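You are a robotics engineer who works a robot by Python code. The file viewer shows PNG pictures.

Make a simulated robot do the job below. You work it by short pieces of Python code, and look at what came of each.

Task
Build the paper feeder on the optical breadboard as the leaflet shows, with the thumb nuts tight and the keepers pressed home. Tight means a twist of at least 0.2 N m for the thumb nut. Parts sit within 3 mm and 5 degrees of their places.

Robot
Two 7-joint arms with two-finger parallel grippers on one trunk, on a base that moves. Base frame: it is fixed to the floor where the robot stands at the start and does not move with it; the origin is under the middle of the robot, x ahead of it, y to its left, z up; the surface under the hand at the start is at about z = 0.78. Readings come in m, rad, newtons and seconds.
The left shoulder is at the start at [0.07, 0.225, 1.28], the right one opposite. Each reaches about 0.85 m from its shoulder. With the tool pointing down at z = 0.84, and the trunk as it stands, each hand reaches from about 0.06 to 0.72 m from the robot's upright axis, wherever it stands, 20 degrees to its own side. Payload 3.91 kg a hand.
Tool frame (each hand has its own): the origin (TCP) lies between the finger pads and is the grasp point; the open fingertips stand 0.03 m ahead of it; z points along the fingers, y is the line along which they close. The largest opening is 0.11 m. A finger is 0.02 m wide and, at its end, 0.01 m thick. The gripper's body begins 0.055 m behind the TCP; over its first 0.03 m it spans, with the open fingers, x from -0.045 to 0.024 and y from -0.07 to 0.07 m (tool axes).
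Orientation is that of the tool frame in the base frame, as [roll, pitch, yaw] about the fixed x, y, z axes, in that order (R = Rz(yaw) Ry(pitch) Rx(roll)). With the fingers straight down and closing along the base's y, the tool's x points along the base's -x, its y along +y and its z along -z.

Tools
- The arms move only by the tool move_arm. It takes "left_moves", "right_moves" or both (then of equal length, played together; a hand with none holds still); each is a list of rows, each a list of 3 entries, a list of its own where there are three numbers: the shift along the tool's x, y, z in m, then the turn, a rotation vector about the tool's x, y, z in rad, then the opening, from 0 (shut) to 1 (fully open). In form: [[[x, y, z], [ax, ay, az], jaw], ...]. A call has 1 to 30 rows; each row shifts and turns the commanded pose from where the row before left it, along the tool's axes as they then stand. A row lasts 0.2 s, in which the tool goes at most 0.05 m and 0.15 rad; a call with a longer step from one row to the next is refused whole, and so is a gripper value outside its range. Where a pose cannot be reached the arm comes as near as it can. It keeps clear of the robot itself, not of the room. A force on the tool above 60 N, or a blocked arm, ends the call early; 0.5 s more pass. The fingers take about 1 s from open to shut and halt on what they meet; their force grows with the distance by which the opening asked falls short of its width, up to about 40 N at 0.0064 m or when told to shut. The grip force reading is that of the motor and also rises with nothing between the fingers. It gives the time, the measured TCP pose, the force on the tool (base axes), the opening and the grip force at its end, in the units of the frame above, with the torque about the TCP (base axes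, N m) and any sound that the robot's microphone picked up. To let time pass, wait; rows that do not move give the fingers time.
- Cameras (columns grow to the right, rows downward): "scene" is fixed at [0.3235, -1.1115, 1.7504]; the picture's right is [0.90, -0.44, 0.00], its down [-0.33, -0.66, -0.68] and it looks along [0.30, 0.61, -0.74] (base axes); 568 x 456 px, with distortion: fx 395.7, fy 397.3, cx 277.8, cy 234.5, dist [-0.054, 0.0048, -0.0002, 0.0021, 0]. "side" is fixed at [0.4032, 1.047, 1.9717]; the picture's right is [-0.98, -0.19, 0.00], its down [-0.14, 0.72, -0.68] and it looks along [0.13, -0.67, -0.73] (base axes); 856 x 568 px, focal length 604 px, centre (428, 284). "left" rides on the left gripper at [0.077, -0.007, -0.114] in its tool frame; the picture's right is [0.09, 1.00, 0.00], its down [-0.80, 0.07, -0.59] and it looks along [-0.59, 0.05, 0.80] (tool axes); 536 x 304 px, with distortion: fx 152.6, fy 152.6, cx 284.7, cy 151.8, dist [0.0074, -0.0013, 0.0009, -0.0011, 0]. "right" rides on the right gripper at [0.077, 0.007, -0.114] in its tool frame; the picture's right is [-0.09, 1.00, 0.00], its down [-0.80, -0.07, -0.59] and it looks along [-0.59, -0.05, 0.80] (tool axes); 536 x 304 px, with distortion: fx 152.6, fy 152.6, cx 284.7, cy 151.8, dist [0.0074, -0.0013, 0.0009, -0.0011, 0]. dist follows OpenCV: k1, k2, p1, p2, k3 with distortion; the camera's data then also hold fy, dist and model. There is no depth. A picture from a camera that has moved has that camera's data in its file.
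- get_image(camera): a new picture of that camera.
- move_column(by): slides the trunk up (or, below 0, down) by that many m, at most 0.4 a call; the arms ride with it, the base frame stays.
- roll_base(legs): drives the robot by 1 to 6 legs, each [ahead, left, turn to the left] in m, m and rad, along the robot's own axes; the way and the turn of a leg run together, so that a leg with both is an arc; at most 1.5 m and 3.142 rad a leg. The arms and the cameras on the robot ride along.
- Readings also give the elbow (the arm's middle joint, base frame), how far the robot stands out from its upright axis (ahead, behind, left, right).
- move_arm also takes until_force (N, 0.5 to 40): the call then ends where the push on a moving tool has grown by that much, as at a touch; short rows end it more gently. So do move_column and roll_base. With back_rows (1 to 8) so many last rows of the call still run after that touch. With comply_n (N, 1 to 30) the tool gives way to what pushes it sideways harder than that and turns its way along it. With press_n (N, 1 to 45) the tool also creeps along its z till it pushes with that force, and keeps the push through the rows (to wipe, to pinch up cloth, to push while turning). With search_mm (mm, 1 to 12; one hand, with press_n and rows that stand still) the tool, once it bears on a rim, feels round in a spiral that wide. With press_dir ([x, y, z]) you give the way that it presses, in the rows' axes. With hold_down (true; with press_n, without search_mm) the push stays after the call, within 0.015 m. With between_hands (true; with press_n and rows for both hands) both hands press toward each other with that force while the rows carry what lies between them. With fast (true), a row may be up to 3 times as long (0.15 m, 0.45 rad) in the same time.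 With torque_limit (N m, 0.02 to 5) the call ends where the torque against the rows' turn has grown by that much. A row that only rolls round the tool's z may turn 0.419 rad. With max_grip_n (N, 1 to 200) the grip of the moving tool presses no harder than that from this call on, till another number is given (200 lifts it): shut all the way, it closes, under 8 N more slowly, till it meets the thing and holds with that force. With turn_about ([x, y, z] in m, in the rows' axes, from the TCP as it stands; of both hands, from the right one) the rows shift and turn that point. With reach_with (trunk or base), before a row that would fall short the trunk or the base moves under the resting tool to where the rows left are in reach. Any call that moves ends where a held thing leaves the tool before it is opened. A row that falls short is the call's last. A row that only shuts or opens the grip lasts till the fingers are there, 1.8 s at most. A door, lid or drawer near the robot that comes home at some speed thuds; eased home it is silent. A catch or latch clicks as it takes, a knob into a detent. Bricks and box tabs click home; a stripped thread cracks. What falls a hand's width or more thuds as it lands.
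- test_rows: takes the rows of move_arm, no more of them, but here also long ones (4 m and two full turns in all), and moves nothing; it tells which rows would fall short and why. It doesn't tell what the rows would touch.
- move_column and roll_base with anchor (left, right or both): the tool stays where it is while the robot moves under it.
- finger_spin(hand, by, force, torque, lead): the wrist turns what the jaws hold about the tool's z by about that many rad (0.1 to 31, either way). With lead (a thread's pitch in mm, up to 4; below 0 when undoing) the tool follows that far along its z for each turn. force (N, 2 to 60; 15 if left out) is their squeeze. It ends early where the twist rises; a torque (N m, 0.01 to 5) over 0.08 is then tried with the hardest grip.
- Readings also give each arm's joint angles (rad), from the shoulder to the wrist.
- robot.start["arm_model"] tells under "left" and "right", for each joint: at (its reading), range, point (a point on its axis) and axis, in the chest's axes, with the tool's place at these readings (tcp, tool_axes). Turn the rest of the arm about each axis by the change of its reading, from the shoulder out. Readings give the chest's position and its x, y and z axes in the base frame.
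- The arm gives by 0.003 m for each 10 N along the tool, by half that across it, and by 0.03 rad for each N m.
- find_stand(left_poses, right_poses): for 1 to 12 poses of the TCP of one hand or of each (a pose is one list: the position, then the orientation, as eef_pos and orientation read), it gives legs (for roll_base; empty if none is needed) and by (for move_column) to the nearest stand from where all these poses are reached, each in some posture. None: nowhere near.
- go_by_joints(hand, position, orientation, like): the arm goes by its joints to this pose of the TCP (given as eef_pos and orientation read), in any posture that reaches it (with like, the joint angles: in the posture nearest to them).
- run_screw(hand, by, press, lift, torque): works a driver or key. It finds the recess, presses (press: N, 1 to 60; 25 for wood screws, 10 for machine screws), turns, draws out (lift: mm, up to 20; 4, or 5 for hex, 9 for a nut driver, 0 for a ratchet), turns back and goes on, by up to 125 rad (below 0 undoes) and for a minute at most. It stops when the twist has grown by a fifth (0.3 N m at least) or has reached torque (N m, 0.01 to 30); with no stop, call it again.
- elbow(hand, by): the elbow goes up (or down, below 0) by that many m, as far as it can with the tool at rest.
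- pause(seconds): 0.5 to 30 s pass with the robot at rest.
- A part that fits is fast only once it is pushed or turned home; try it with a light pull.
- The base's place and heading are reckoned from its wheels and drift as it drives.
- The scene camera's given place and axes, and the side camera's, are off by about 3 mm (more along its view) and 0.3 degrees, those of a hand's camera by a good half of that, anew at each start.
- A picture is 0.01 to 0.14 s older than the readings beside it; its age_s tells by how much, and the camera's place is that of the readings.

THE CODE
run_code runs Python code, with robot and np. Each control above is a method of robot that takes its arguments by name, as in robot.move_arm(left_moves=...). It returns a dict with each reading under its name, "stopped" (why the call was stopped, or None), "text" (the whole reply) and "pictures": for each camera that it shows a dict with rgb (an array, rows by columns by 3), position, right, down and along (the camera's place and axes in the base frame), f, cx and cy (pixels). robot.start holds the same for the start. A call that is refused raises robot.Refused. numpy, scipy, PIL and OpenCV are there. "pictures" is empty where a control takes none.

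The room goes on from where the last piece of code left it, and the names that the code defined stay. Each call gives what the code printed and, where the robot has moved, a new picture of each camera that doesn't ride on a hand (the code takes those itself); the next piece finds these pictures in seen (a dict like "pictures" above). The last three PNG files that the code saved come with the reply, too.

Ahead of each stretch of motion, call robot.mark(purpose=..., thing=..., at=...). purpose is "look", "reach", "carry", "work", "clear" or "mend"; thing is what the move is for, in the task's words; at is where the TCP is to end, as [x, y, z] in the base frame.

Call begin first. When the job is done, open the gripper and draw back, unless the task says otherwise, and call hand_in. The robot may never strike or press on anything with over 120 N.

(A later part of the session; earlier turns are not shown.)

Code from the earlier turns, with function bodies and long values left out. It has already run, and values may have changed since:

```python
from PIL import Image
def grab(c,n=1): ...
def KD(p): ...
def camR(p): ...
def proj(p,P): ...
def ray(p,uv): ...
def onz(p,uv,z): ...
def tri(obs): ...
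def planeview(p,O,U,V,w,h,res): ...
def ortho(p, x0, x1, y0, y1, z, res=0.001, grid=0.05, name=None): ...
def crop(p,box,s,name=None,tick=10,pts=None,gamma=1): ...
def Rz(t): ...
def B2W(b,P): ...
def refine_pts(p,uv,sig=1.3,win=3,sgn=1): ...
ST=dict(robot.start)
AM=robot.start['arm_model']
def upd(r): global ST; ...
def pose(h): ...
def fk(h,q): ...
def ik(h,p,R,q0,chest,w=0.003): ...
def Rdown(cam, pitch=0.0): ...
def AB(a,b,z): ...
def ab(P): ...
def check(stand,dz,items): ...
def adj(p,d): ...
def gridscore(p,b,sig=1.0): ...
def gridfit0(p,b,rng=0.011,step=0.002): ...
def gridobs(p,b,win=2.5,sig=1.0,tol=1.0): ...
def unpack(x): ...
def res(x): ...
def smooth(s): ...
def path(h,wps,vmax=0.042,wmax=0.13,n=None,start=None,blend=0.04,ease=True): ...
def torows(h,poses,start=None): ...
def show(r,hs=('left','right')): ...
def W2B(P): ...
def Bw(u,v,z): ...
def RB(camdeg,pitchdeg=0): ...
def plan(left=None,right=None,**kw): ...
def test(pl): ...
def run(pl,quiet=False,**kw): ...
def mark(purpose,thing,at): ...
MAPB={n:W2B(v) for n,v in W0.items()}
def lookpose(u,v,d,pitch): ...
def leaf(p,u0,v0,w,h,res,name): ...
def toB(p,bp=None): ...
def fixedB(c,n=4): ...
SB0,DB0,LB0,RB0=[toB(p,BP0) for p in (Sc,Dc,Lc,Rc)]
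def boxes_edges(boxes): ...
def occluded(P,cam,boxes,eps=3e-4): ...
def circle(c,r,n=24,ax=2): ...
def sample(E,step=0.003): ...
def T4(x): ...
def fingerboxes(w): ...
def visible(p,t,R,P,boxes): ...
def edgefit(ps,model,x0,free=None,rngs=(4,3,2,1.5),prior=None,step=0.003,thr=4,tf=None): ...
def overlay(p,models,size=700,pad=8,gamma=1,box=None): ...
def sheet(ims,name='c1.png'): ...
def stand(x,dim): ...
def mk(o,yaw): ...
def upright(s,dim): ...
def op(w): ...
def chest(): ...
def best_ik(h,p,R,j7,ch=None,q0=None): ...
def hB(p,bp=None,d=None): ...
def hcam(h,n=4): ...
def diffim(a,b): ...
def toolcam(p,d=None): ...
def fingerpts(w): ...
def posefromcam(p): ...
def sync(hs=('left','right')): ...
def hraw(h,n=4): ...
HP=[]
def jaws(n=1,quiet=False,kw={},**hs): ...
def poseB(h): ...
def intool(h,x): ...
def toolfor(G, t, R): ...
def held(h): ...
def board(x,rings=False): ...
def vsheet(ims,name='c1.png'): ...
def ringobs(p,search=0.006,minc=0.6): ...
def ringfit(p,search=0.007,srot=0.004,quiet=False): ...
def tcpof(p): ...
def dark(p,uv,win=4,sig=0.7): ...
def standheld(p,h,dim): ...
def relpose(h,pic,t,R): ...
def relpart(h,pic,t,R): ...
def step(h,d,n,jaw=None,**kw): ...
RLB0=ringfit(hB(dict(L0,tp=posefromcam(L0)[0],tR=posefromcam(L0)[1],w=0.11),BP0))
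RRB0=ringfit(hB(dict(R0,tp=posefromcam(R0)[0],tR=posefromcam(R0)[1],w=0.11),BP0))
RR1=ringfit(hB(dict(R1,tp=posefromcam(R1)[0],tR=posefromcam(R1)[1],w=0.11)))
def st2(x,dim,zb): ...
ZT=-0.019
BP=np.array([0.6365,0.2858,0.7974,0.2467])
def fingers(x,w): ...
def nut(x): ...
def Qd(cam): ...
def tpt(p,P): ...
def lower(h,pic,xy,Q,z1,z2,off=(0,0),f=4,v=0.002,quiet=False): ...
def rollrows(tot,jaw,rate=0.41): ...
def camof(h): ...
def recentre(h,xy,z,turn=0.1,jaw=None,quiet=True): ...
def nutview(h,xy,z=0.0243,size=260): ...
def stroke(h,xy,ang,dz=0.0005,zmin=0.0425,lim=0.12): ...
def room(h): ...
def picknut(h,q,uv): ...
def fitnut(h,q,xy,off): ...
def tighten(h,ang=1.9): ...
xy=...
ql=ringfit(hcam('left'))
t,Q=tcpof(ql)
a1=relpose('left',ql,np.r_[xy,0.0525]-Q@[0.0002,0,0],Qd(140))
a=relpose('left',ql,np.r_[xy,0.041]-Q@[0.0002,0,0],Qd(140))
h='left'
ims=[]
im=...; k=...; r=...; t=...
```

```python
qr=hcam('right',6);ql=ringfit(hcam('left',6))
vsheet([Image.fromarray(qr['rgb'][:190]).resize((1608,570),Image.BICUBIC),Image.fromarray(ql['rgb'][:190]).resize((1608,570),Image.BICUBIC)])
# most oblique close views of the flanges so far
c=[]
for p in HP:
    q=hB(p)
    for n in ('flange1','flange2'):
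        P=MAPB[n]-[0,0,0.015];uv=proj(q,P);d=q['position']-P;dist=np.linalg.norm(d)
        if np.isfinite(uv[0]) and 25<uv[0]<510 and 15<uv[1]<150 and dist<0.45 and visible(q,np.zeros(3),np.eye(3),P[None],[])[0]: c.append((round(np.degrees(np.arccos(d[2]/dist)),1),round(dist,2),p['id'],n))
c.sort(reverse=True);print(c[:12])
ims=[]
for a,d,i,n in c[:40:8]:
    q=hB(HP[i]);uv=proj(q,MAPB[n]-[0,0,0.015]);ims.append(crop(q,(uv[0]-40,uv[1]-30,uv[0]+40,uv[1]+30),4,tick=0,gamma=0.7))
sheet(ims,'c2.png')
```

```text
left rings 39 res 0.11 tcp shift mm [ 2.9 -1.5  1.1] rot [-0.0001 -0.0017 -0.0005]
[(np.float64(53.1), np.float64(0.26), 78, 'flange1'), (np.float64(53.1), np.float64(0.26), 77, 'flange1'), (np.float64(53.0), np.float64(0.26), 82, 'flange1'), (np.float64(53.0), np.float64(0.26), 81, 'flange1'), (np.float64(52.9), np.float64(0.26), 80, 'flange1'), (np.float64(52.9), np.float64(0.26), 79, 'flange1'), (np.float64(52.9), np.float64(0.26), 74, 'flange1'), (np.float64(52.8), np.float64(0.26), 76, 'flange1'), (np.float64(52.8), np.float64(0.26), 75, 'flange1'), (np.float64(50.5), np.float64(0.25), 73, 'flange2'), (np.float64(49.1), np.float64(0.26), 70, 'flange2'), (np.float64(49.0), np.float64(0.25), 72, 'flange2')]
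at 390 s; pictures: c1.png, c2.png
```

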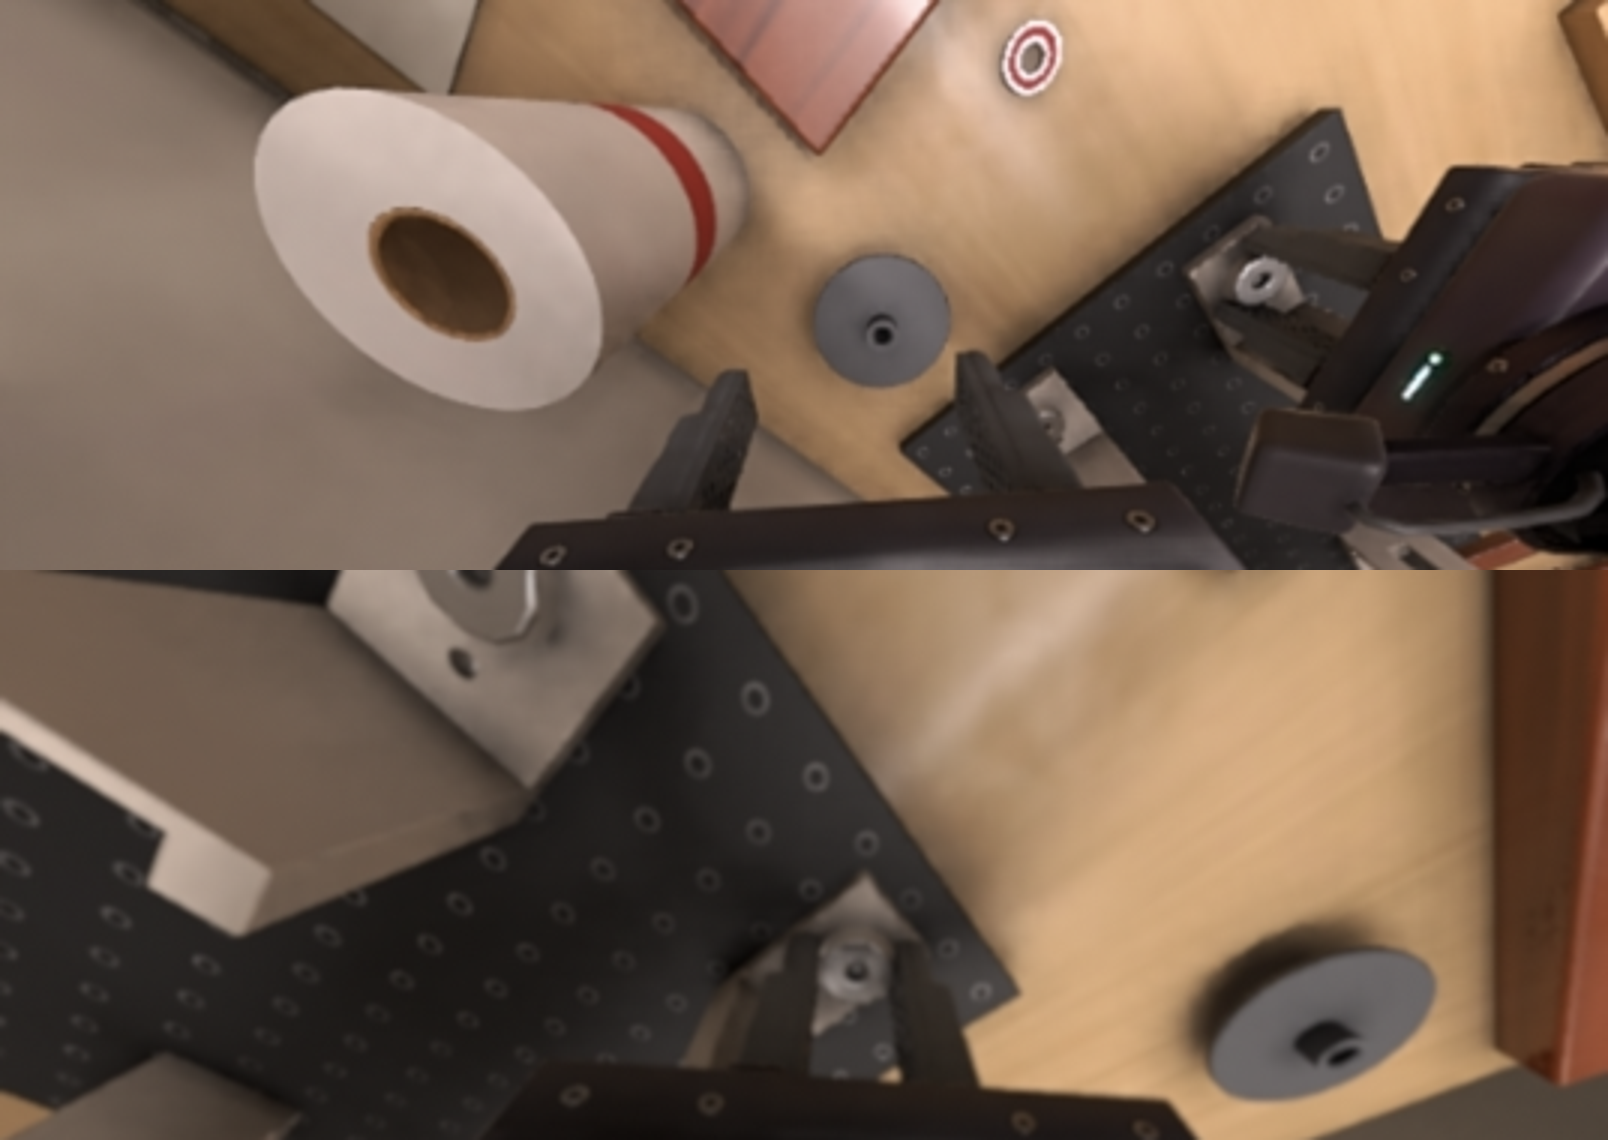

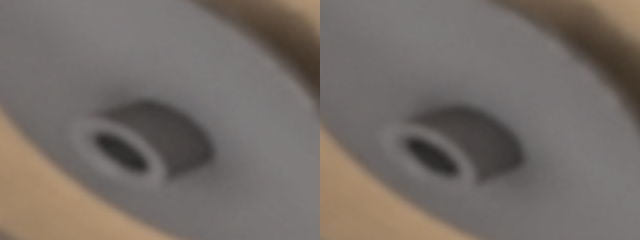

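```python
def halfc(c,r,cam,far,n=24,lim=0.0):
    E=circle(np.array(c,float),r,n);d=(cam-np.array(c))[:2];d/=np.linalg.norm(d)
    return [e for e in E if (((e[0]+e[1])/2-c)[:2]@d)/r*(-1 if far else 1)>lim]
qr2=ringfit(qr);q78=ringfit(hB(HP[78]));q73=ringfit(hB(HP[73]))
def flange(x):  # x,y,zdisc,R,zhub,rhub,rbore
    return circle(np.array([0,0,x[2]]),x[3],36)+circle(np.array([0,0,x[4]]),x[5],12)+circle(np.array([0,0,x[4]]),x[6],12),[],(np.array([x[0],x[1],0]),np.eye(3))
f1=edgefit([qr2,q78,RR1,DB0,SB0],flange,[*MAPB['flange1'][:2],0.006,0.039,0.017,0.008,0.0045],rngs=(3,2,1.5,1),step=0.002)
f2=edgefit([ql,q73,RLB0,RRB0],flange,np.r_[MAPB['flange2'][:2],f1[2:]],rngs=(3,2,1.5,1),step=0.002)
def rollm(x): return circle(np.array([0,0,x[2]]),x[3],36)+circle(np.array([0,0,x[2]]),x[4],24),[],(np.array([x[0],x[1],0]),np.eye(3))
ro=edgefit([qr2,DB0,SB0],rollm,[0.104,-0.401,0.161,0.034,0.0125],rngs=(8,5,3,2,1.5),step=0.002)
def bear(x): return circle(np.array([0,0,x[2]]),x[3],24)+circle(np.array([0,0,x[2]]),x[4],12),[],(np.array([x[0],x[1],0]),np.eye(3))
b1=edgefit([qr2,RR1],bear,[*MAPB['bearing1'][:2],-0.012,0.012,0.004],rngs=(3,2,1.5,1),step=0.002)
sheet([overlay(q78,[flange(f1)],600),overlay(qr2,[rollm(ro)],600),overlay(qr2,[bear(b1)],400,pad=5)])
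sheet([crop(q78,(*(proj(q78,[*f1[:2],0])-[75,50]),*(proj(q78,[*f1[:2],0])+[60,50])),6,gamma=0.5,pts=proj(q78,sample(circle(np.r_[f1[:2],ZT],0.012),0.003)[0])),crop(SB0,(168,188,202,218),20,gamma=0.5,pts=proj(SB0,sample(circle(np.r_[f2[:2],ZT],0.012),0.003)[0]))],'c2.png')
```

```text
right rings 20 res 0.07 tcp shift mm [0.2 0.4 2.5] rot [ 0.0004 -0.0021 -0.002 ]
left rings 11 res 0.11 tcp shift mm [ 4.7 -2.7 -0. ] rot [ 0.0017 -0.0008  0.0009]
left rings 60 res 0.1 tcp shift mm [ 3.3 -2.8 -0.5] rot [-0.0011 -0.0006 -0.0032]
fit [ 0.0805 -0.277   0.0055  0.0404  0.0187  0.0046  0.0046] n 622 med 0.14
fit [-0.2277 -0.2855  0.006   0.04    0.0192  0.0048  0.0048] n 472 med 0.25
fit [ 0.105  -0.4     0.1622  0.0334  0.0129] n 285 med 0.24
fit [-0.0511 -0.3138 -0.0108  0.0107  0.0053] n 72 med 0.13
at 390 s; pictures: c1.png, c2.png
```

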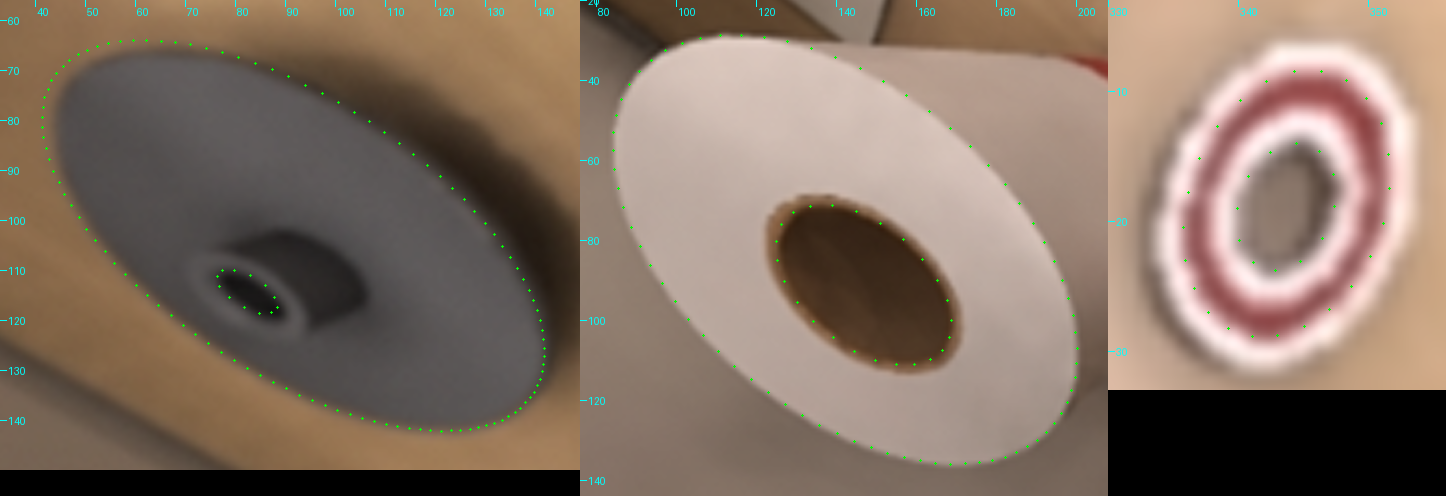

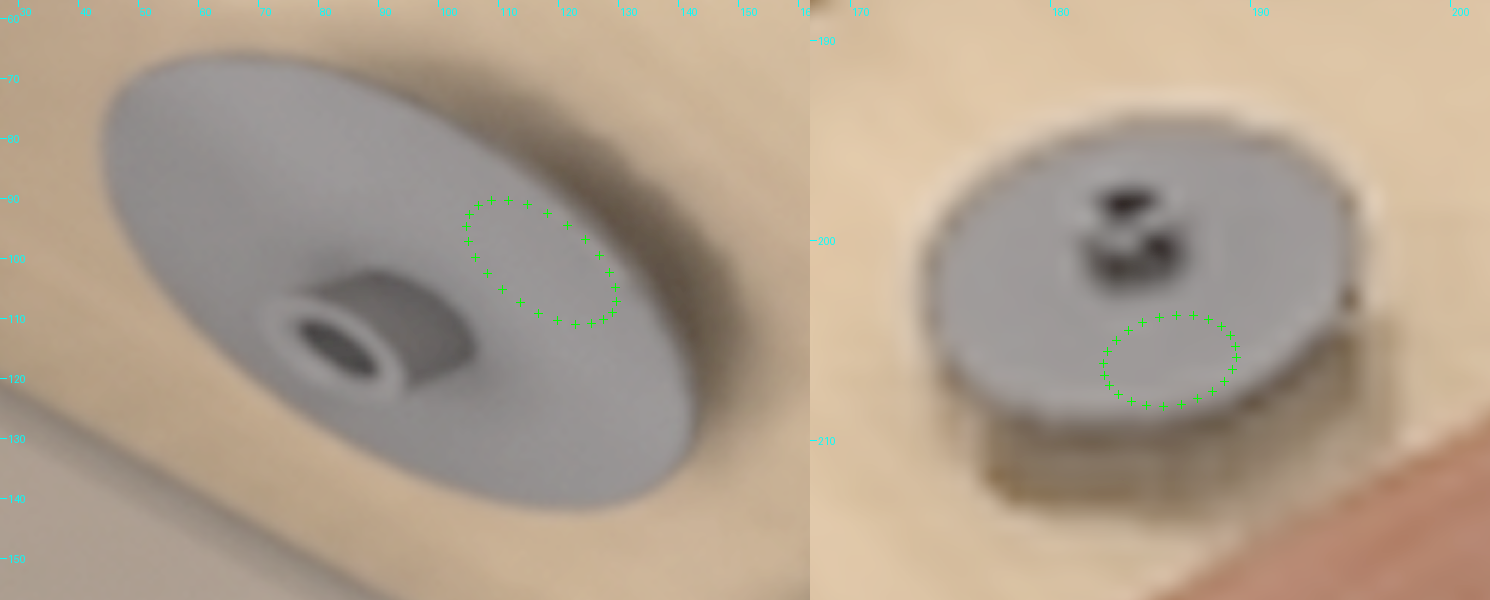

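```python
l0=poseB('left')[0];c0=camof('left');print(c0)
wl=np.array([-0.12,-0.07,0.16])
mark('clear','thumb nut',Bw(*wl))
jaws(left=op(0.036),quiet=True)
run(plan(left=[(Bw(*(l0+[0,0,0.075])),None),(Bw(*wl),RB(-30),0.95)],blend=0.02))
qr2=ringfit(hcam('right'));t,Q=tcpof(qr2)
f1=edgefit([qr2],flange,np.r_[f1[:2],0.006,0.040,0.018,0.008,0.005],free=[0,1],rngs=(3,2,1.5),step=0.002)
a1=relpose('right',qr2,np.r_[f1[:2],0.085],Qd(-138));a=relpose('right',qr2,np.r_[f1[:2],0.026],Qd(-138))
mark('reach','flange',a[0])
run(plan(right=[(*a1,op(0.098)),a],vmax=0.03,blend=0.02))
qr=ringfit(hcam('right'));x=edgefit([qr],flange,f1,free=[0,1,2,4],rngs=(3,2,1.5),step=0.002);t,Q=tcpof(qr);print(t,Q.T@(x[:3]-t))
overlay(qr,[flange(x)],700,pad=25).save('c1.png')
```

```text
-44.272078081614225
left p [0.5374 0.1913 0.9584] B [-0.1192 -0.0674  0.161 ] cam -30.2 zax [-0.0059 -0.0062 -1.    ] F [0.0, 0.3, -1.2] M [0.02, -0.01, -0.03] w 0.1047 g 0.1 q [ 1.95  0.62 -2.16  2.3  -1.1   0.   -0.52]
t 392.1 stopped: None | left joints allow a turn about the tool's z of: [2.618, -3.491]
right rings 44 res 0.12 tcp shift mm [-0.1  0.1  1. ] rot [ 0.0001 -0.0041 -0.0023]
fit [ 0.08   -0.2774  0.006   0.04    0.018   0.008   0.005 ] n 142 med 0.28
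right p [0.7801 0.0374 0.8229] B [ 0.0786 -0.2759  0.0255] cam -137.7 zax [-0.001  -0.0005 -1.    ] F [-0.2, 0.6, -0.7] M [0.02, 0.04, 0.01] w 0.0983 g 0.1 q [ 1.45  0.21 -2.08  1.18 -1.03  0.08  1.87]
t 393.7 stopped: None | right joints allow a turn about the tool's z of: [1.396, -5.236]
right rings 25 res 0.07 tcp shift mm [1.4 0.2 0.2] rot [ 0.0012 -0.0012 -0.0013]
fit [ 0.08   -0.2777  0.0065  0.04    0.0194  0.008   0.005 ] n 111 med 0.13
[ 0.0799 -0.277   0.0264] [ 0.0004 -0.0005  0.0198]
at 394 s; pictures: scene, side, c1.png
```

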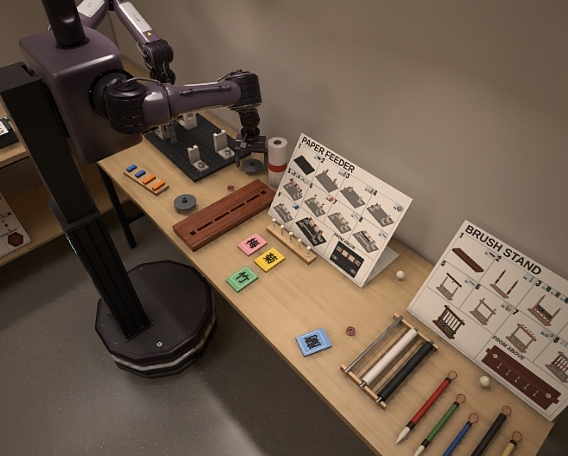

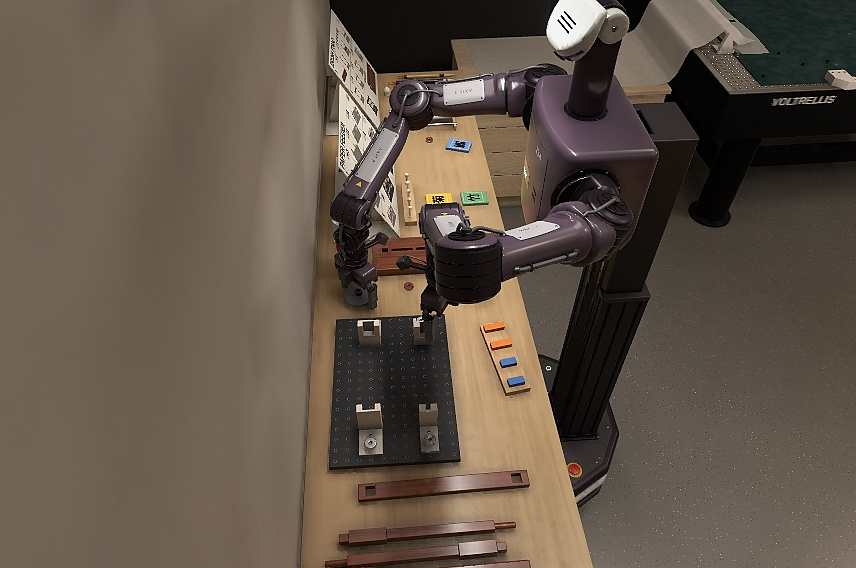

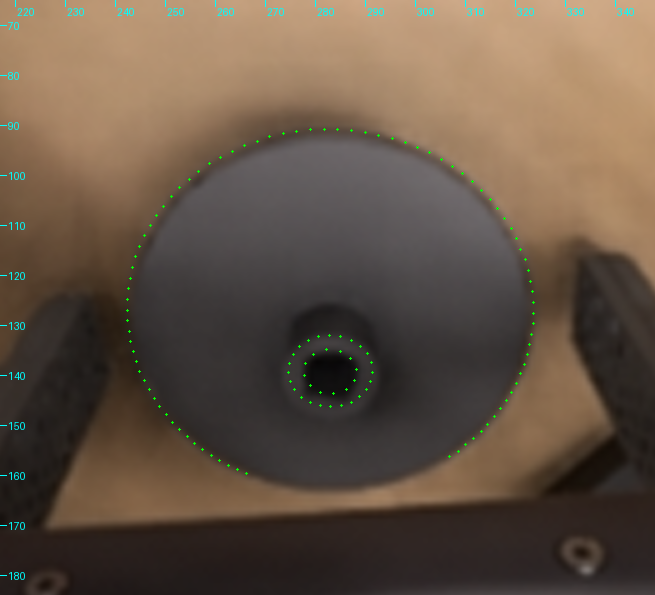

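```python
jaws(right=0)
qr=ringfit(hcam('right'));x=edgefit([qr],flange,x,free=[0,1,2,4],rngs=(3,2,1.5),step=0.002);t,Q=tcpof(qr);FL=Q.T@(x[:3]-t);FL[0]-=0.0005;print(t,FL)
a0=relpose('right',qr,np.r_[t[:2],0.215],Qd(-138));a1=relpose('right',qr,np.r_[ro[:2],0.238],Qd(-138));a=relpose('right',qr,np.r_[ro[:2],0.228],Qd(-138))
pl=plan(right=[a0,a1,a],vmax=0.04,blend=0.03);r=test(pl)
if 'every row' in r['text'] and ST['right_grip_width']>0.07:
    mark('carry','flange',a[0]);run(pl)
    qr=ringfit(hcam('right'));t,Q=tcpof(qr);print(t,Q)
    S4=fixedB('scene',8);D4=fixedB('side',8);c=t+Q@FL
    sheet([overlay(qr,[rollm(ro),flange([c[0],c[1],c[2],0.04,c[2]+0.012,0.008,0.005])],700,pad=25),crop(S4,(255,110,300,160),12,gamma=0.7),crop(D4,(320,180,370,240),10,gamma=0.7)])
```

```text
right p [0.7809 0.0371 0.8245] B [ 0.0793 -0.2764  0.0271] cam -137.7 zax [-0.0038 -0.0011 -1.    ] F [-0.7, 0.3, 2.2] M [-0.04, -0.02, -0.03] w 0.0773 g 40.3 q [ 1.45  0.2  -2.08  1.18 -1.03  0.08  1.87]
t 395.0 stopped: None | right joints allow a turn about the tool's z of: [1.396, -5.236]
right rings 24 res 0.06 tcp shift mm [ 1.7 -0.  -0.3] rot [ 0.0003 -0.0024 -0.0028]
fit [ 0.0806 -0.2776  0.0063  0.04    0.0194  0.008   0.005 ] n 98 med 0.21
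[ 0.0808 -0.2775  0.0264] [-0.0003  0.0001  0.0201]
10 rows
every row is in reach
right p [ 0.8336 -0.0746  1.0237] B [ 0.1031 -0.3976  0.2263] cam -138.3 zax [-0.0011 -0.0005 -1.    ] F [0.0, -0.1, -0.8] M [0.01, 0.02, -0.01] w 0.0773 g 39.8 q [ 1.91  0.57 -2.06  1.48 -1.29  0.31  1.73]
t 398.2 stopped: None | right joints allow a turn about the tool's z of: [1.222, -4.887]
right rings 60 res 0.15 tcp shift mm [-1.4 -0.4 -0.2] rot [ 0.002  -0.0041 -0.0035]
[ 0.1029 -0.3989  0.2271] [[-0.7468 -0.665   0.0052]
 [-0.665   0.7468 -0.0004]
 [-0.0036 -0.0038 -1.    ]]
at 398 s; pictures: scene, side, c1.png
```

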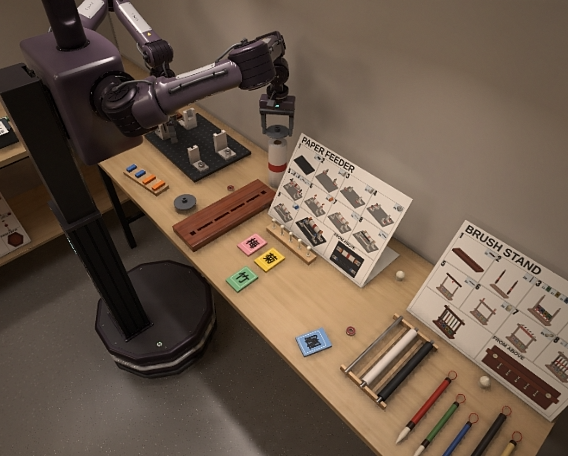

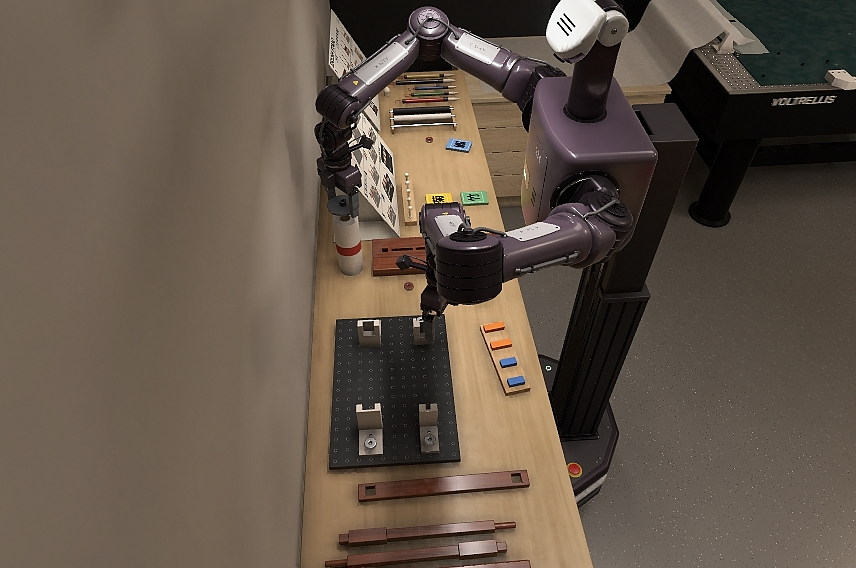

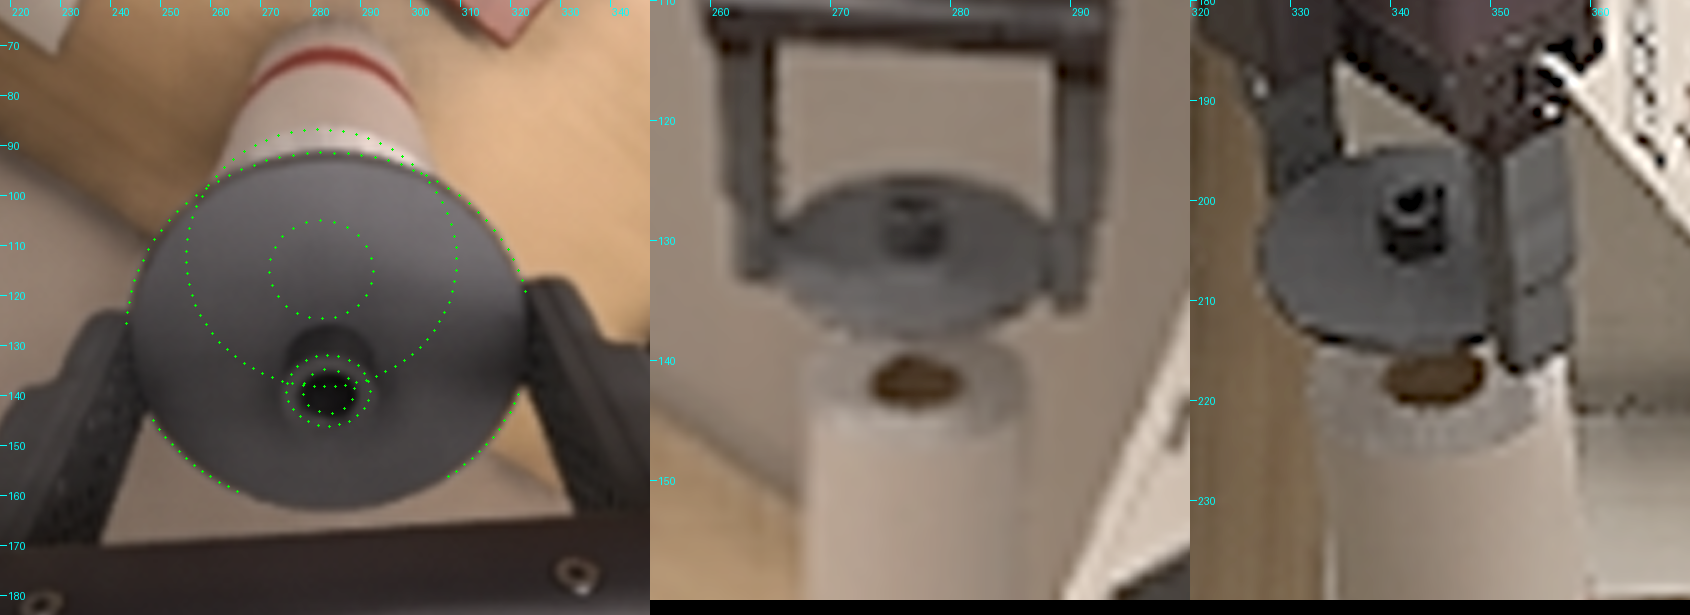

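```python
def cylsil(c,ax,r,t0,t1,cam):
    c=np.asarray(c,float);ax=np.asarray(ax,float);d=cam-c;d=d-ax*(d@ax);L=np.linalg.norm(d);d/=L;n=np.cross(ax,d);s=r/L;k=np.sqrt(1-s*s)
    return [(c+r*(s*d+sg*k*n)+ax*t0,c+r*(s*d+sg*k*n)+ax*t1) for sg in (1,-1)]
def rollm2(x):
    c=np.array([x[0],x[1],0.]);E=cylsil(c,[0,0,1],0.0334,0.085,0.14,qr['position'])
    th=np.radians(-138+np.linspace(-25,25,7));P=np.c_[x[0]+0.0334*np.cos(th),x[1]+0.0334*np.sin(th),0*th+0.1622]
    return E+[(P[i],P[i+1]) for i in range(6)],[],(np.zeros(3),np.eye(3))
rx=edgefit([qr],rollm2,ro[:2],rngs=(3,2,1.5),step=0.002,thr=2)
if np.linalg.norm(rx-ro[:2])>0.002: rx=ro[:2]
mark('carry','flange',Bw(*rx,0.185))
o=Qd(-138)@np.r_[FL[:2],0]
a1=relpose('right',qr,np.r_[rx,0.213]-o,Qd(-138));a=relpose('right',qr,np.r_[rx,0.178]-o,Qd(-138))
run(plan(right=[a1],n=2),quiet=True)
run(plan(right=[a],vmax=0.003),until_force=4)
qr=ringfit(hcam('right'));t,Q=tcpof(qr);print(t,'disc top',t+Q@FL)
S4=fixedB('scene',8);D4=fixedB('side',8);c=t+Q@FL
sheet([overlay(qr,[rollm(np.r_[rx,ro[2:]]),flange([c[0],c[1],c[2],0.04,c[2]+0.012,0.008,0.005])],600,pad=25),crop(S4,(255,115,300,165),10,gamma=0.7),crop(D4,(320,185,370,245),8,gamma=0.7)])
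```

```text
fit [ 0.104  -0.3994] n 62 med 0.17
right p [ 0.8343 -0.0768  0.9838] B [ 0.1033 -0.3999  0.1864] cam -137.8 zax [-0.0044 -0.0019 -1.    ] F [0.2, 0.7, -0.3] M [0.01, 0.03, 0.01] w 0.0773 g 40.2 q [ 1.84  0.56 -2.09  1.46 -1.22  0.26  1.72]
t 402.0 stopped: stopped in row 12 (right hand): the force on the tool changed by as much as was asked; the commanded pose now lies on the row's line, as far along as the tool got | right joints allow a turn about the tool's z of: [1.396, -4.887] stopped in row 12 (right hand): the force on the tool changed by as much as was asked; the commanded pose now lies on the row's line, as far along as the tool got
right rings 56 res 0.13 tcp shift mm [-0.9  0.2  1.4] rot [ 0.0037 -0.0056 -0.0023]
[ 0.1032 -0.4006  0.1872] disc top [ 0.1034 -0.4003  0.1671]
at 402 s; pictures: scene, side, c1.png
```

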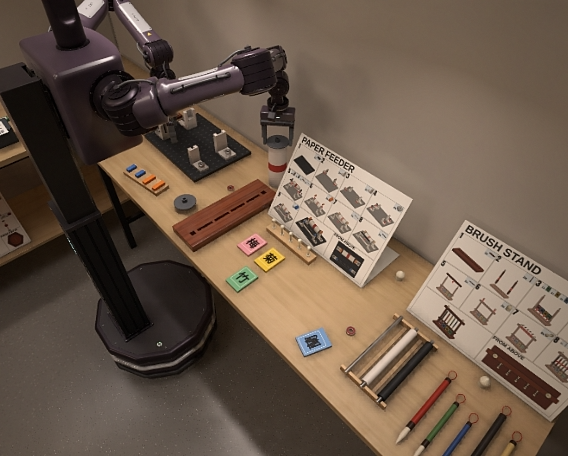

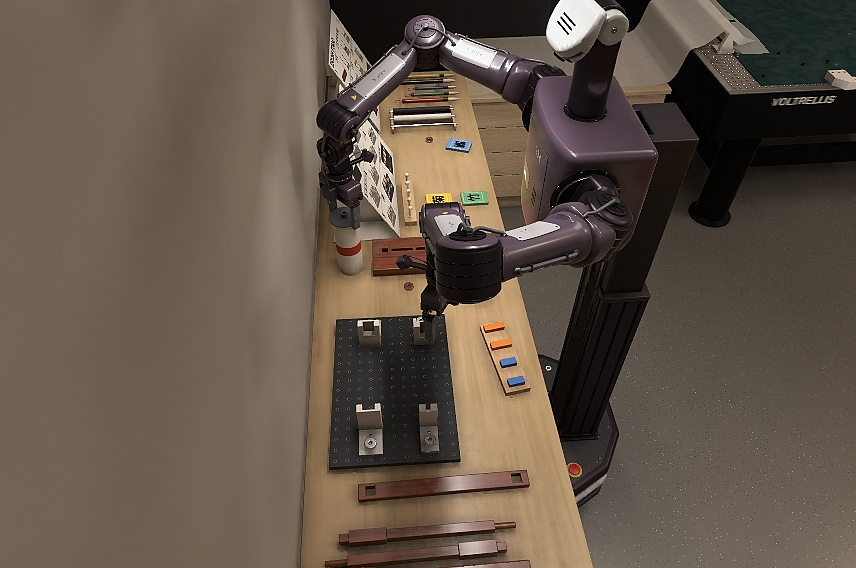

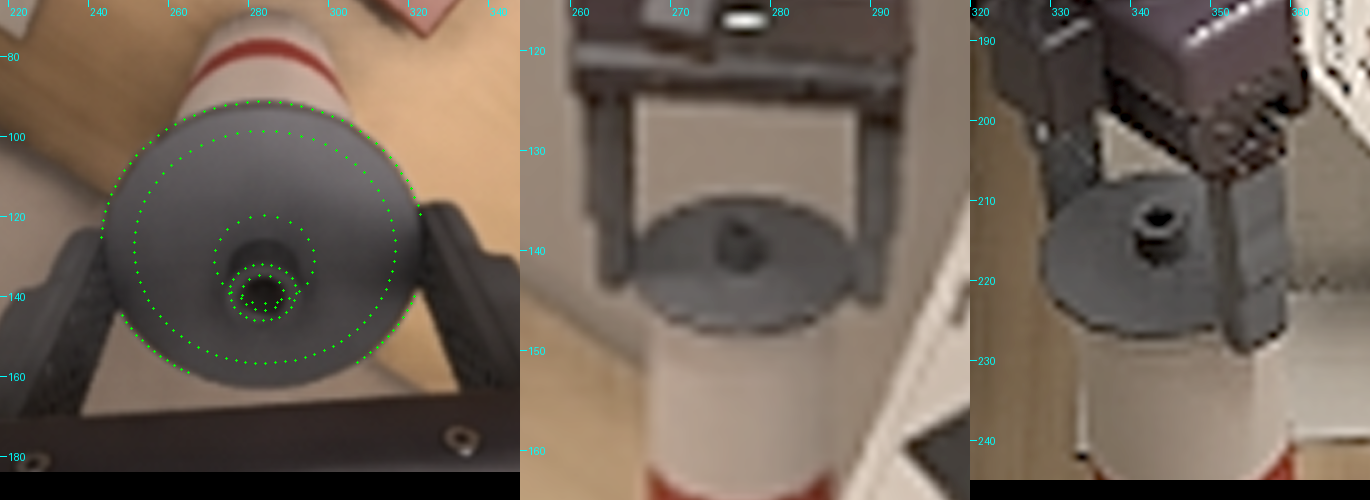

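```python
mark('work','flange',Bw(*rx,0.185))
r=run({'right_moves':[[[0,0,0],[0,0,0],0]]*5},press_n=20);print(ST.get('right_mean force'))
q=ringfit(hcam('right'));print(tcpof(q)[0]);x=edgefit([q],flange,[c[0],c[1],c[2],0.04,c[2]+0.012,0.008,0.005],free=[0,1,2,4],rngs=(3,2,1.5),step=0.002)
```

```text
right p [ 0.8343 -0.0767  0.9837] B [ 0.1033 -0.3998  0.1863] cam -137.8 zax [-0.0033 -0.0002 -1.    ] F [-1.7, -3.4, 20.5] M [-0.03, 0.24, 0.02] w 0.0773 g 40.1 q [ 1.83  0.55 -2.09  1.44 -1.22  0.26  1.72]
t 403.1 stopped: None | right joints allow a turn about the tool's z of: [1.396, -4.887]
[-0.75, -2.47, 15.78]
right rings 57 res 0.14 tcp shift mm [-0.9  0.3  1.5] rot [ 0.0033 -0.0059 -0.0023]
[ 0.1033 -0.4004  0.1872]
fit [ 0.1033 -0.4006  0.1671  0.04    0.1801  0.008   0.005 ] n 95 med 0.2
at 403 s; pictures: scene, side
```

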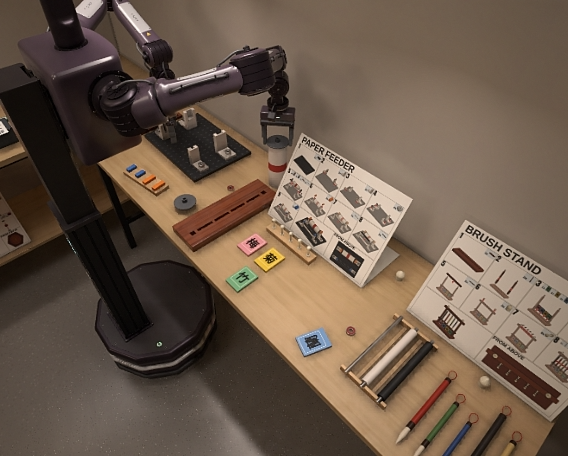

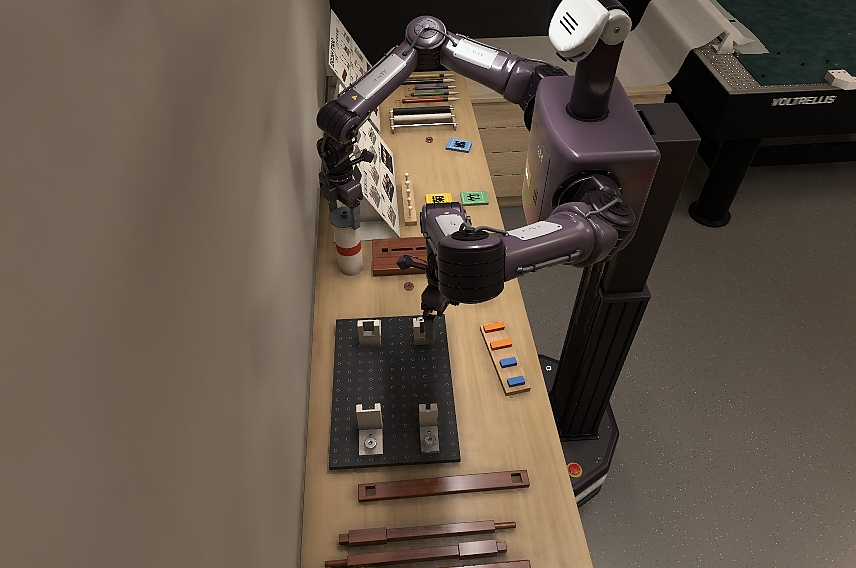

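```python
q0=q
r=run({'right_moves':[[[0,0,-0.004],[0,0,0],0]]*3+[[[0,0,0],[0,0,0],0]]*3});print(ST.get('right_mean force'))
q=ringfit(hcam('right'));print(tcpof(q)[0])
sheet([crop(q0,(240,60,330,130),7),crop(q,(240,60,330,130),7)])
```

```text
right p [ 0.8327 -0.0759  0.9858] B [ 0.1019 -0.3987  0.1884] cam -137.8 zax [-0.0033 -0.0002 -1.    ] F [-0.5, 0.4, 0.7] M [0.02, 0.0, 0.01] w 0.0773 g 39.5 q [ 1.83  0.56 -2.08  1.46 -1.23  0.26  1.72]
t 404.4 stopped: None | right joints allow a turn about the tool's z of: [1.396, -4.887]
[-0.23, 0.23, -0.34]
right rings 57 res 0.13 tcp shift mm [-0.2 -1.   1. ] rot [ 0.0018 -0.0056 -0.0023]
[ 0.1038 -0.4008  0.1897]
at 404 s; pictures: scene, side, c1.png
```

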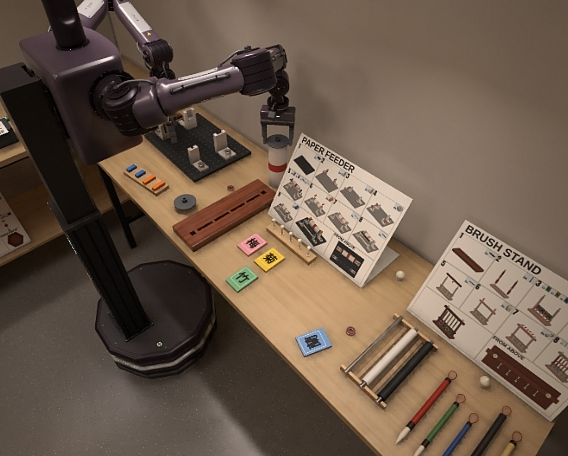

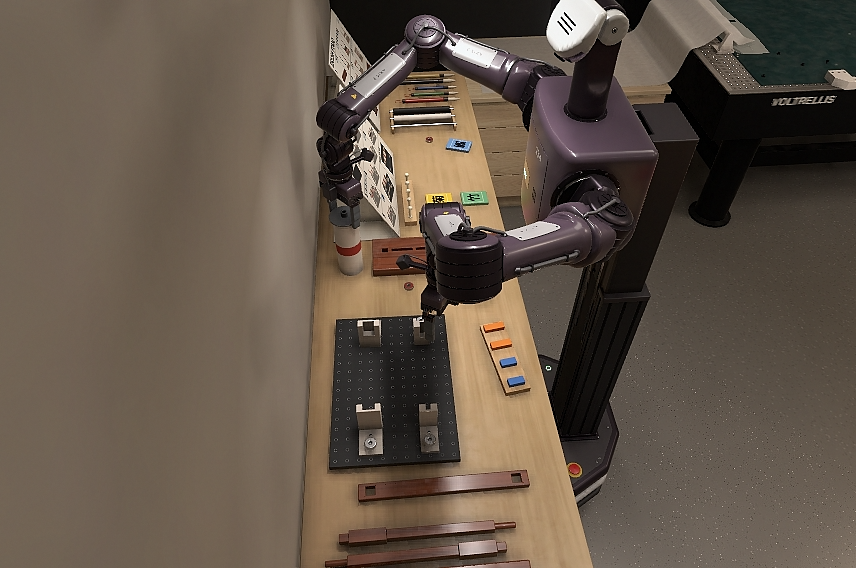

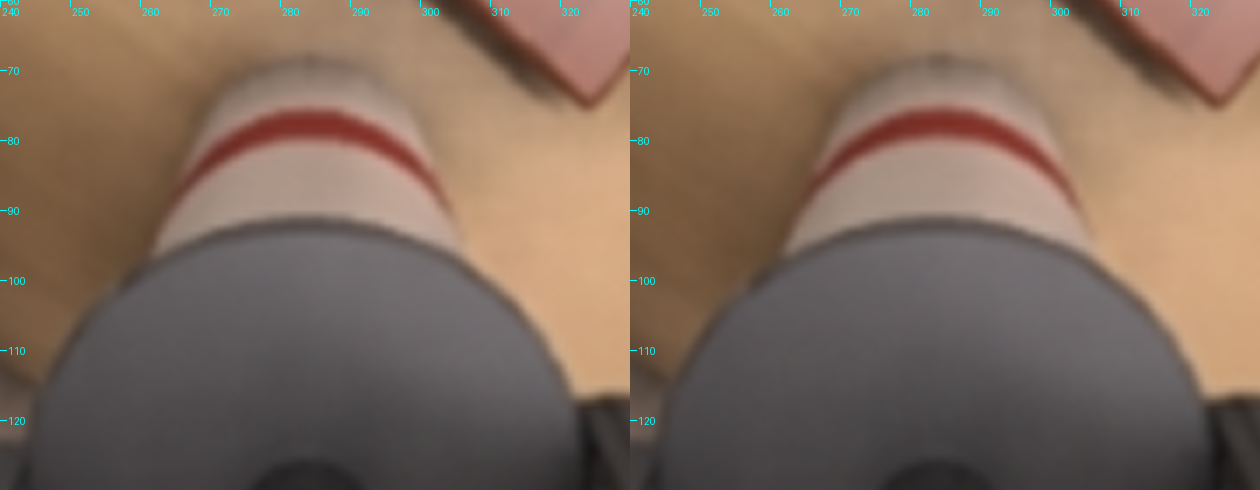

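```python
for n,a,b in [('shaft near',(344.6,371.3),(456.7,123.3)),('shaft far',(401.3,316.3),(390.5,126.3)),('white near',(360.5,385.3),(455,115)),('white far',(416.5,328),(389.3,118.2)),('black near',(377.3,400.7),(453.3,108)),('black far',(432.5,340.5),(388.7,111))]:
    print(n,*tri([(SB0,a),(DB0,b)]))
def Qaim(yaw,down,roll=0):
    """fingers point to board yaw 'yaw', 'down' degrees below level; camera on top"""
    y,d=np.radians([yaw,down]);z=np.array([np.cos(y)*np.cos(d),np.sin(y)*np.cos(d),-np.sin(d)]);x=np.array([np.cos(y)*np.sin(d),np.sin(y)*np.sin(d),np.cos(d)])
    return np.c_[x,np.cross(z,x),z]@Rz(np.radians(roll))
def RW(Q): return Rz(BP[3])@Q
print('base',W2B([*ST['robot x, y, heading'][:2],0.8]))
its=[('roll grasp','left',[0.104,-0.40,0.0935],Qaim(-25,0),-1),('roll pre','left',[0.02,-0.36,0.1],Qaim(-25,0),-1),('hold A','left',[-0.04,-0.10,0.17],Qd(-90),-2),('hold B','left',[-0.04,-0.10,0.17],Qd(90),1),('place','left',[0.05,0.022,0.062],Qd(90),0.5),
('shaft pick','right',[-0.225,-1.09,0.03],Qaim(0,30),1),('shaft in0','right',[-0.04,-0.41,0.18],Qaim(90,30),1),('shaft in1','right',[-0.04,-0.22,0.18],Qaim(90,30),1),('flange2','right',[-0.228,-0.2855,0.026],Qd(-90),1.5),('flange in','right',[-0.04,-0.24,0.17],Qaim(90,0),1),
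('bearing1','right',[-0.051,-0.314,0.013],Qd(-90),1.5),('bearing2','right',[-0.154,-1.005,0.013],Qd(-90),0),('keeperL','left',[0.05,0.114,0.115],Qd(90),0.5),('keeperR','left',[0.05,-0.114,0.115],Qd(90),1)]
for vb in (-0.42,-0.48):
    ch=(Bw(-0.445,vb,0.483),Rz(BP[3]));print(vb)
    for n,h,P,Q,j7 in its:
        q,e,m=best_ik(h,Bw(*P),RW(Q),j7,ch);print(f'{n:11s} err {e*1000:5.1f} margin {m:.2f}',np.round(q,2))
```

```text
shaft near [-0.2567 -1.0768 -0.0013] [array([-0.1,  0.1]), array([-0.1, -0. ])]
shaft far [-0.022  -1.0728 -0.0011] [array([-0.1,  0.1]), array([-0.1, -0. ])]
white near [-0.2552 -1.1272  0.0015] [array([-0.2,  0.1]), array([-0.1, -0.1])]
white far [-0.0198 -1.123  -0.0002] [array([ 0.2, -0.1]), array([0.2, 0.1])]
black near [-0.2533 -1.1782 -0.0002] [array([-0.5,  0.3]), array([-0.3, -0.2])]
black far [-0.0183 -1.1735 -0.0012] [array([ 0.1, -0. ]), array([0., 0.])]
base [-0.4494 -0.2     0.0026]
-0.42
roll grasp  err   0.2 margin 0.64 [ 0.49  0.49 -1.47  1.4   0.83 -0.07 -2.36]
roll pre    err   0.2 margin 0.50 [ 0.28  0.68 -1.41  1.69  0.9   0.   -2.5 ]
hold A      err   0.0 margin 0.03 [ 1.52  1.22 -1.68  1.95 -1.43 -0.07 -2.41]
hold B      err   0.0 margin 0.03 [ 1.51  1.22 -1.67  1.95 -1.43 -0.07  0.73]
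place       err   0.1 margin 0.33 [ 1.37  1.01 -1.83  1.21 -1.14  0.05  0.22]
shaft pick  err   0.2 margin 0.17 [-0.26  1.34 -1.52  0.86  1.3   0.15 -1.12]
shaft in0   err  74.4 margin 0.00 [-0.08 -0.12  0.07  1.82 -1.47 -0.54  3.  ]
shaft in1   err  27.5 margin 0.00 [ 0.06 -0.4  -0.24  1.54 -1.2  -0.88  3.  ]
flange2     err   0.2 margin 0.23 [-0.07 -0.17 -0.89  1.58 -0.98 -1.76  0.3 ]
flange in   err   0.5 margin 0.00 [ 0.15 -0.25 -0.15  1.28 -1.36 -0.2   3.  ]
bearing1    err   0.2 margin 0.23 [ 1.23 -0.17 -1.88  1.12 -1.2  -0.19  1.31]
bearing2    err   0.0 margin 0.63 [ 1.12  1.55 -1.87  1.43 -0.83  0.08 -0.08]
keeperL     err   0.2 margin 0.23 [ 1.5   1.06 -1.88  1.   -1.24  0.17 -0.03]
keeperR     err   0.0 margin 0.19 [ 1.49  0.91 -1.8   1.52 -1.28 -0.03  0.61]
-0.48
roll grasp  err   0.2 margin 0.67 [ 0.46  0.64 -1.42  1.47  0.8  -0.   -2.3 ]
roll pre    err   0.2 margin 0.57 [ 0.26  0.84 -1.39  1.72  0.9   0.06 -2.4 ]
hold A      err   0.0 margin 0.04 [ 1.5   1.33 -1.66  1.87 -1.43 -0.06 -2.61]
hold B      err   0.0 margin 0.03 [ 1.5   1.33 -1.65  1.87 -1.43 -0.06  0.53]
place       err   0.2 margin 0.35 [ 1.4   1.01 -1.9   1.03 -1.11  0.16  0.07]
shaft pick  err   0.2 margin 0.19 [-0.25  1.45 -1.55  1.22  1.28  0.07 -1.35]
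shaft in0   err  57.8 margin 0.00 [-0.08 -0.39  0.05  1.78 -1.47 -0.87  3.  ]
shaft in1   err  20.7 margin 0.00 [ 0.15 -0.4  -0.4   1.4  -1.01 -0.83  3.  ]
flange2     err   0.2 margin 0.07 [ 0.08 -0.33 -0.97  1.32 -1.07 -1.7   0.49]
flange in   err   0.1 margin 0.00 [ 0.22 -0.25 -0.36  1.18 -1.15 -0.1   3.  ]
bearing1    err   0.3 margin 0.04 [ 0.89 -0.36 -1.27  0.71 -1.34 -0.8   0.87]
bearing2    err   0.0 margin 0.63 [ 1.08  1.57 -1.82  1.63 -0.84 -0.04  0.04]
keeperL     err   0.3 margin 0.34 [ 1.57  0.96 -2.19  0.73 -1.13  0.44 -0.12]
keeperR     err   0.0 margin 0.20 [ 1.49  1.   -1.81  1.45 -1.27 -0.    0.45]
at 404 s; pictures: none, as the robot has not moved
```

```python
rng_=np.random.default_rng(0)
def iks(h,P,Q,ch=None,n=14,top=2):
    ch=chest() if ch is None else ch;rg=np.array(AM[h]['range']);out=[]
    for k in range(n):
        s=np.array([rng_.uniform(0,1.6),rng_.uniform(0.2,1.6),rng_.uniform(-2,-0.8),rng_.uniform(0.8,2),rng_.uniform(-1,1),rng_.uniform(-1,1),rng_.uniform(-2.3,2.3)])
        q,e=ik(h,Bw(*P),RW(Q),s,ch);m=np.minimum(q-rg[:,0],rg[:,1]-q).min();out.append((e>1.5e-3,-m,e,q))
    out.sort(key=lambda o:o[:3]);return [(round(o[2]*1000,1),round(-o[1],2),np.round(o[3],2)) for o in out[:top]]
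ch=(Bw(-0.445,-0.42,0.483),Rz(BP[3]))
for e in (90,70,55):
    d=-np.array([np.cos(np.radians(e)),np.sin(np.radians(e)),0]);C=np.array([-0.03,-0.13,0.16]);print('push dir',e)
    for n,h,P,Q in [('shaft in0','right',C+d*0.31+[0,0,0.01],Qaim(e,30)),('shaft in1','right',C+d*0.12+[0,0,0.01],Qaim(e,30)),('flange in','right',C+d*0.14,Qaim(e,0)),('holdA','left',C,Qd(e-180)),('holdB','left',C,Qd(e))]:
        print(' ',n,*iks(h,P,Q,ch,top=2))
```

```text
push dir 90
  shaft in0 (np.float64(0.0), np.float64(0.63), array([ 0.85,  0.92, -1.25,  1.88, -0.68,  0.28, -2.37])) (np.float64(0.1), np.float64(0.63), array([ 0.88,  0.93, -1.29,  1.89, -0.65,  0.29, -2.35]))
  shaft in1 (np.float64(0.1), np.float64(0.8), array([ 1.12,  0.4 , -1.61,  1.66, -0.43,  0.06, -2.11])) (np.float64(0.1), np.float64(0.8), array([ 1.04,  0.4 , -1.51,  1.65, -0.51,  0.03, -2.17]))
  flange in (np.float64(0.1), np.float64(0.69), array([ 1.01,  0.43, -1.88,  1.49,  0.32,  0.51, -2.1 ])) (np.float64(0.1), np.float64(0.66), array([ 1.03,  0.42, -1.9 ,  1.49,  0.35,  0.5 , -2.08]))
  holdA (np.float64(0.1), np.float64(0.17), array([ 2.05,  0.98, -2.4 ,  1.98, -1.09,  0.09, -2.23])) (np.float64(0.1), np.float64(0.04), array([ 1.48,  1.12, -1.66,  1.93, -1.42, -0.1 , -2.34]))
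  holdB (np.float64(0.1), np.float64(0.13), array([ 1.67,  1.1 , -1.89,  1.94, -1.33, -0.04,  0.82])) (np.float64(0.1), np.float64(0.11), array([ 1.62,  1.11, -1.83,  1.94, -1.36, -0.06,  0.82]))
push dir 70
  shaft in0 (np.float64(0.1), np.float64(0.16), array([ 0.61,  1.12, -1.43,  2.35, -0.18, -0.26, -2.33])) (np.float64(0.3), np.float64(0.16), array([ 1.31,  1.03, -2.2 ,  2.35,  0.13, -0.26, -2.19]))
  shaft in1 (np.float64(0.1), np.float64(0.61), array([ 0.76,  0.42, -1.42,  1.9 , -0.33, -0.5 , -2.2 ])) (np.float64(0.1), np.float64(0.61), array([ 0.77,  0.42, -1.43,  1.91, -0.32, -0.5 , -2.19]))
  flange in (np.float64(0.1), np.float64(0.67), array([ 0.82,  0.47, -1.88,  1.75,  0.54,  0.05, -2.33])) (np.float64(0.1), np.float64(0.67), array([ 0.81,  0.47, -1.87,  1.75,  0.53,  0.05, -2.33]))
  holdA (np.float64(0.1), np.float64(0.2), array([ 2.03,  0.99, -2.36,  1.97, -1.11,  0.08, -2.59])) (np.float64(0.1), np.float64(0.08), array([ 1.56,  1.12, -1.76,  1.93, -1.39, -0.07, -2.68]))
  holdB (np.float64(0.1), np.float64(0.21), array([ 1.81,  1.07, -2.08,  1.95, -1.26,  0.  ,  0.5 ])) (np.float64(0.1), np.float64(0.17), array([ 1.75,  1.09, -1.99,  1.95, -1.29, -0.02,  0.49]))
push dir 55
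  shaft in0 (np.float64(0.3), np.float64(0.08), array([ 0.89,  0.75, -2.28,  2.44,  0.87, -0.68, -2.73])) (np.float64(0.4), np.float64(0.07), array([ 0.76,  0.81, -2.16,  2.44,  0.79, -0.66, -2.77]))
  shaft in1 (np.float64(0.2), np.float64(0.55), array([ 0.92,  0.31, -1.77,  1.96,  0.12, -0.85, -2.09])) (np.float64(0.3), np.float64(0.55), array([ 1.07,  0.28, -1.88,  1.96,  0.11, -0.86, -1.92]))
  flange in (np.float64(0.2), np.float64(0.48), array([ 0.72,  0.31, -2.01,  1.76,  0.91, -0.23, -2.52])) (np.float64(0.2), np.float64(0.46), array([ 0.8 ,  0.28, -2.11,  1.75,  0.98, -0.28, -2.47]))
  holdA (np.float64(0.1), np.float64(0.06), array([ 1.54,  1.12, -1.74,  1.93, -1.39, -0.08, -2.94])) (np.float64(0.1), np.float64(0.02), array([ 1.44,  1.12, -1.61,  1.92, -1.44, -0.11, -2.96]))
  holdB (np.float64(0.1), np.float64(0.29), array([ 1.94,  1.03, -2.25,  1.96, -1.18,  0.04,  0.27])) (np.float64(0.1), np.float64(0.12), array([ 1.64,  1.11, -1.86,  1.94, -1.35, -0.05,  0.21]))
at 404 s; pictures: none, as the robot has not moved
```

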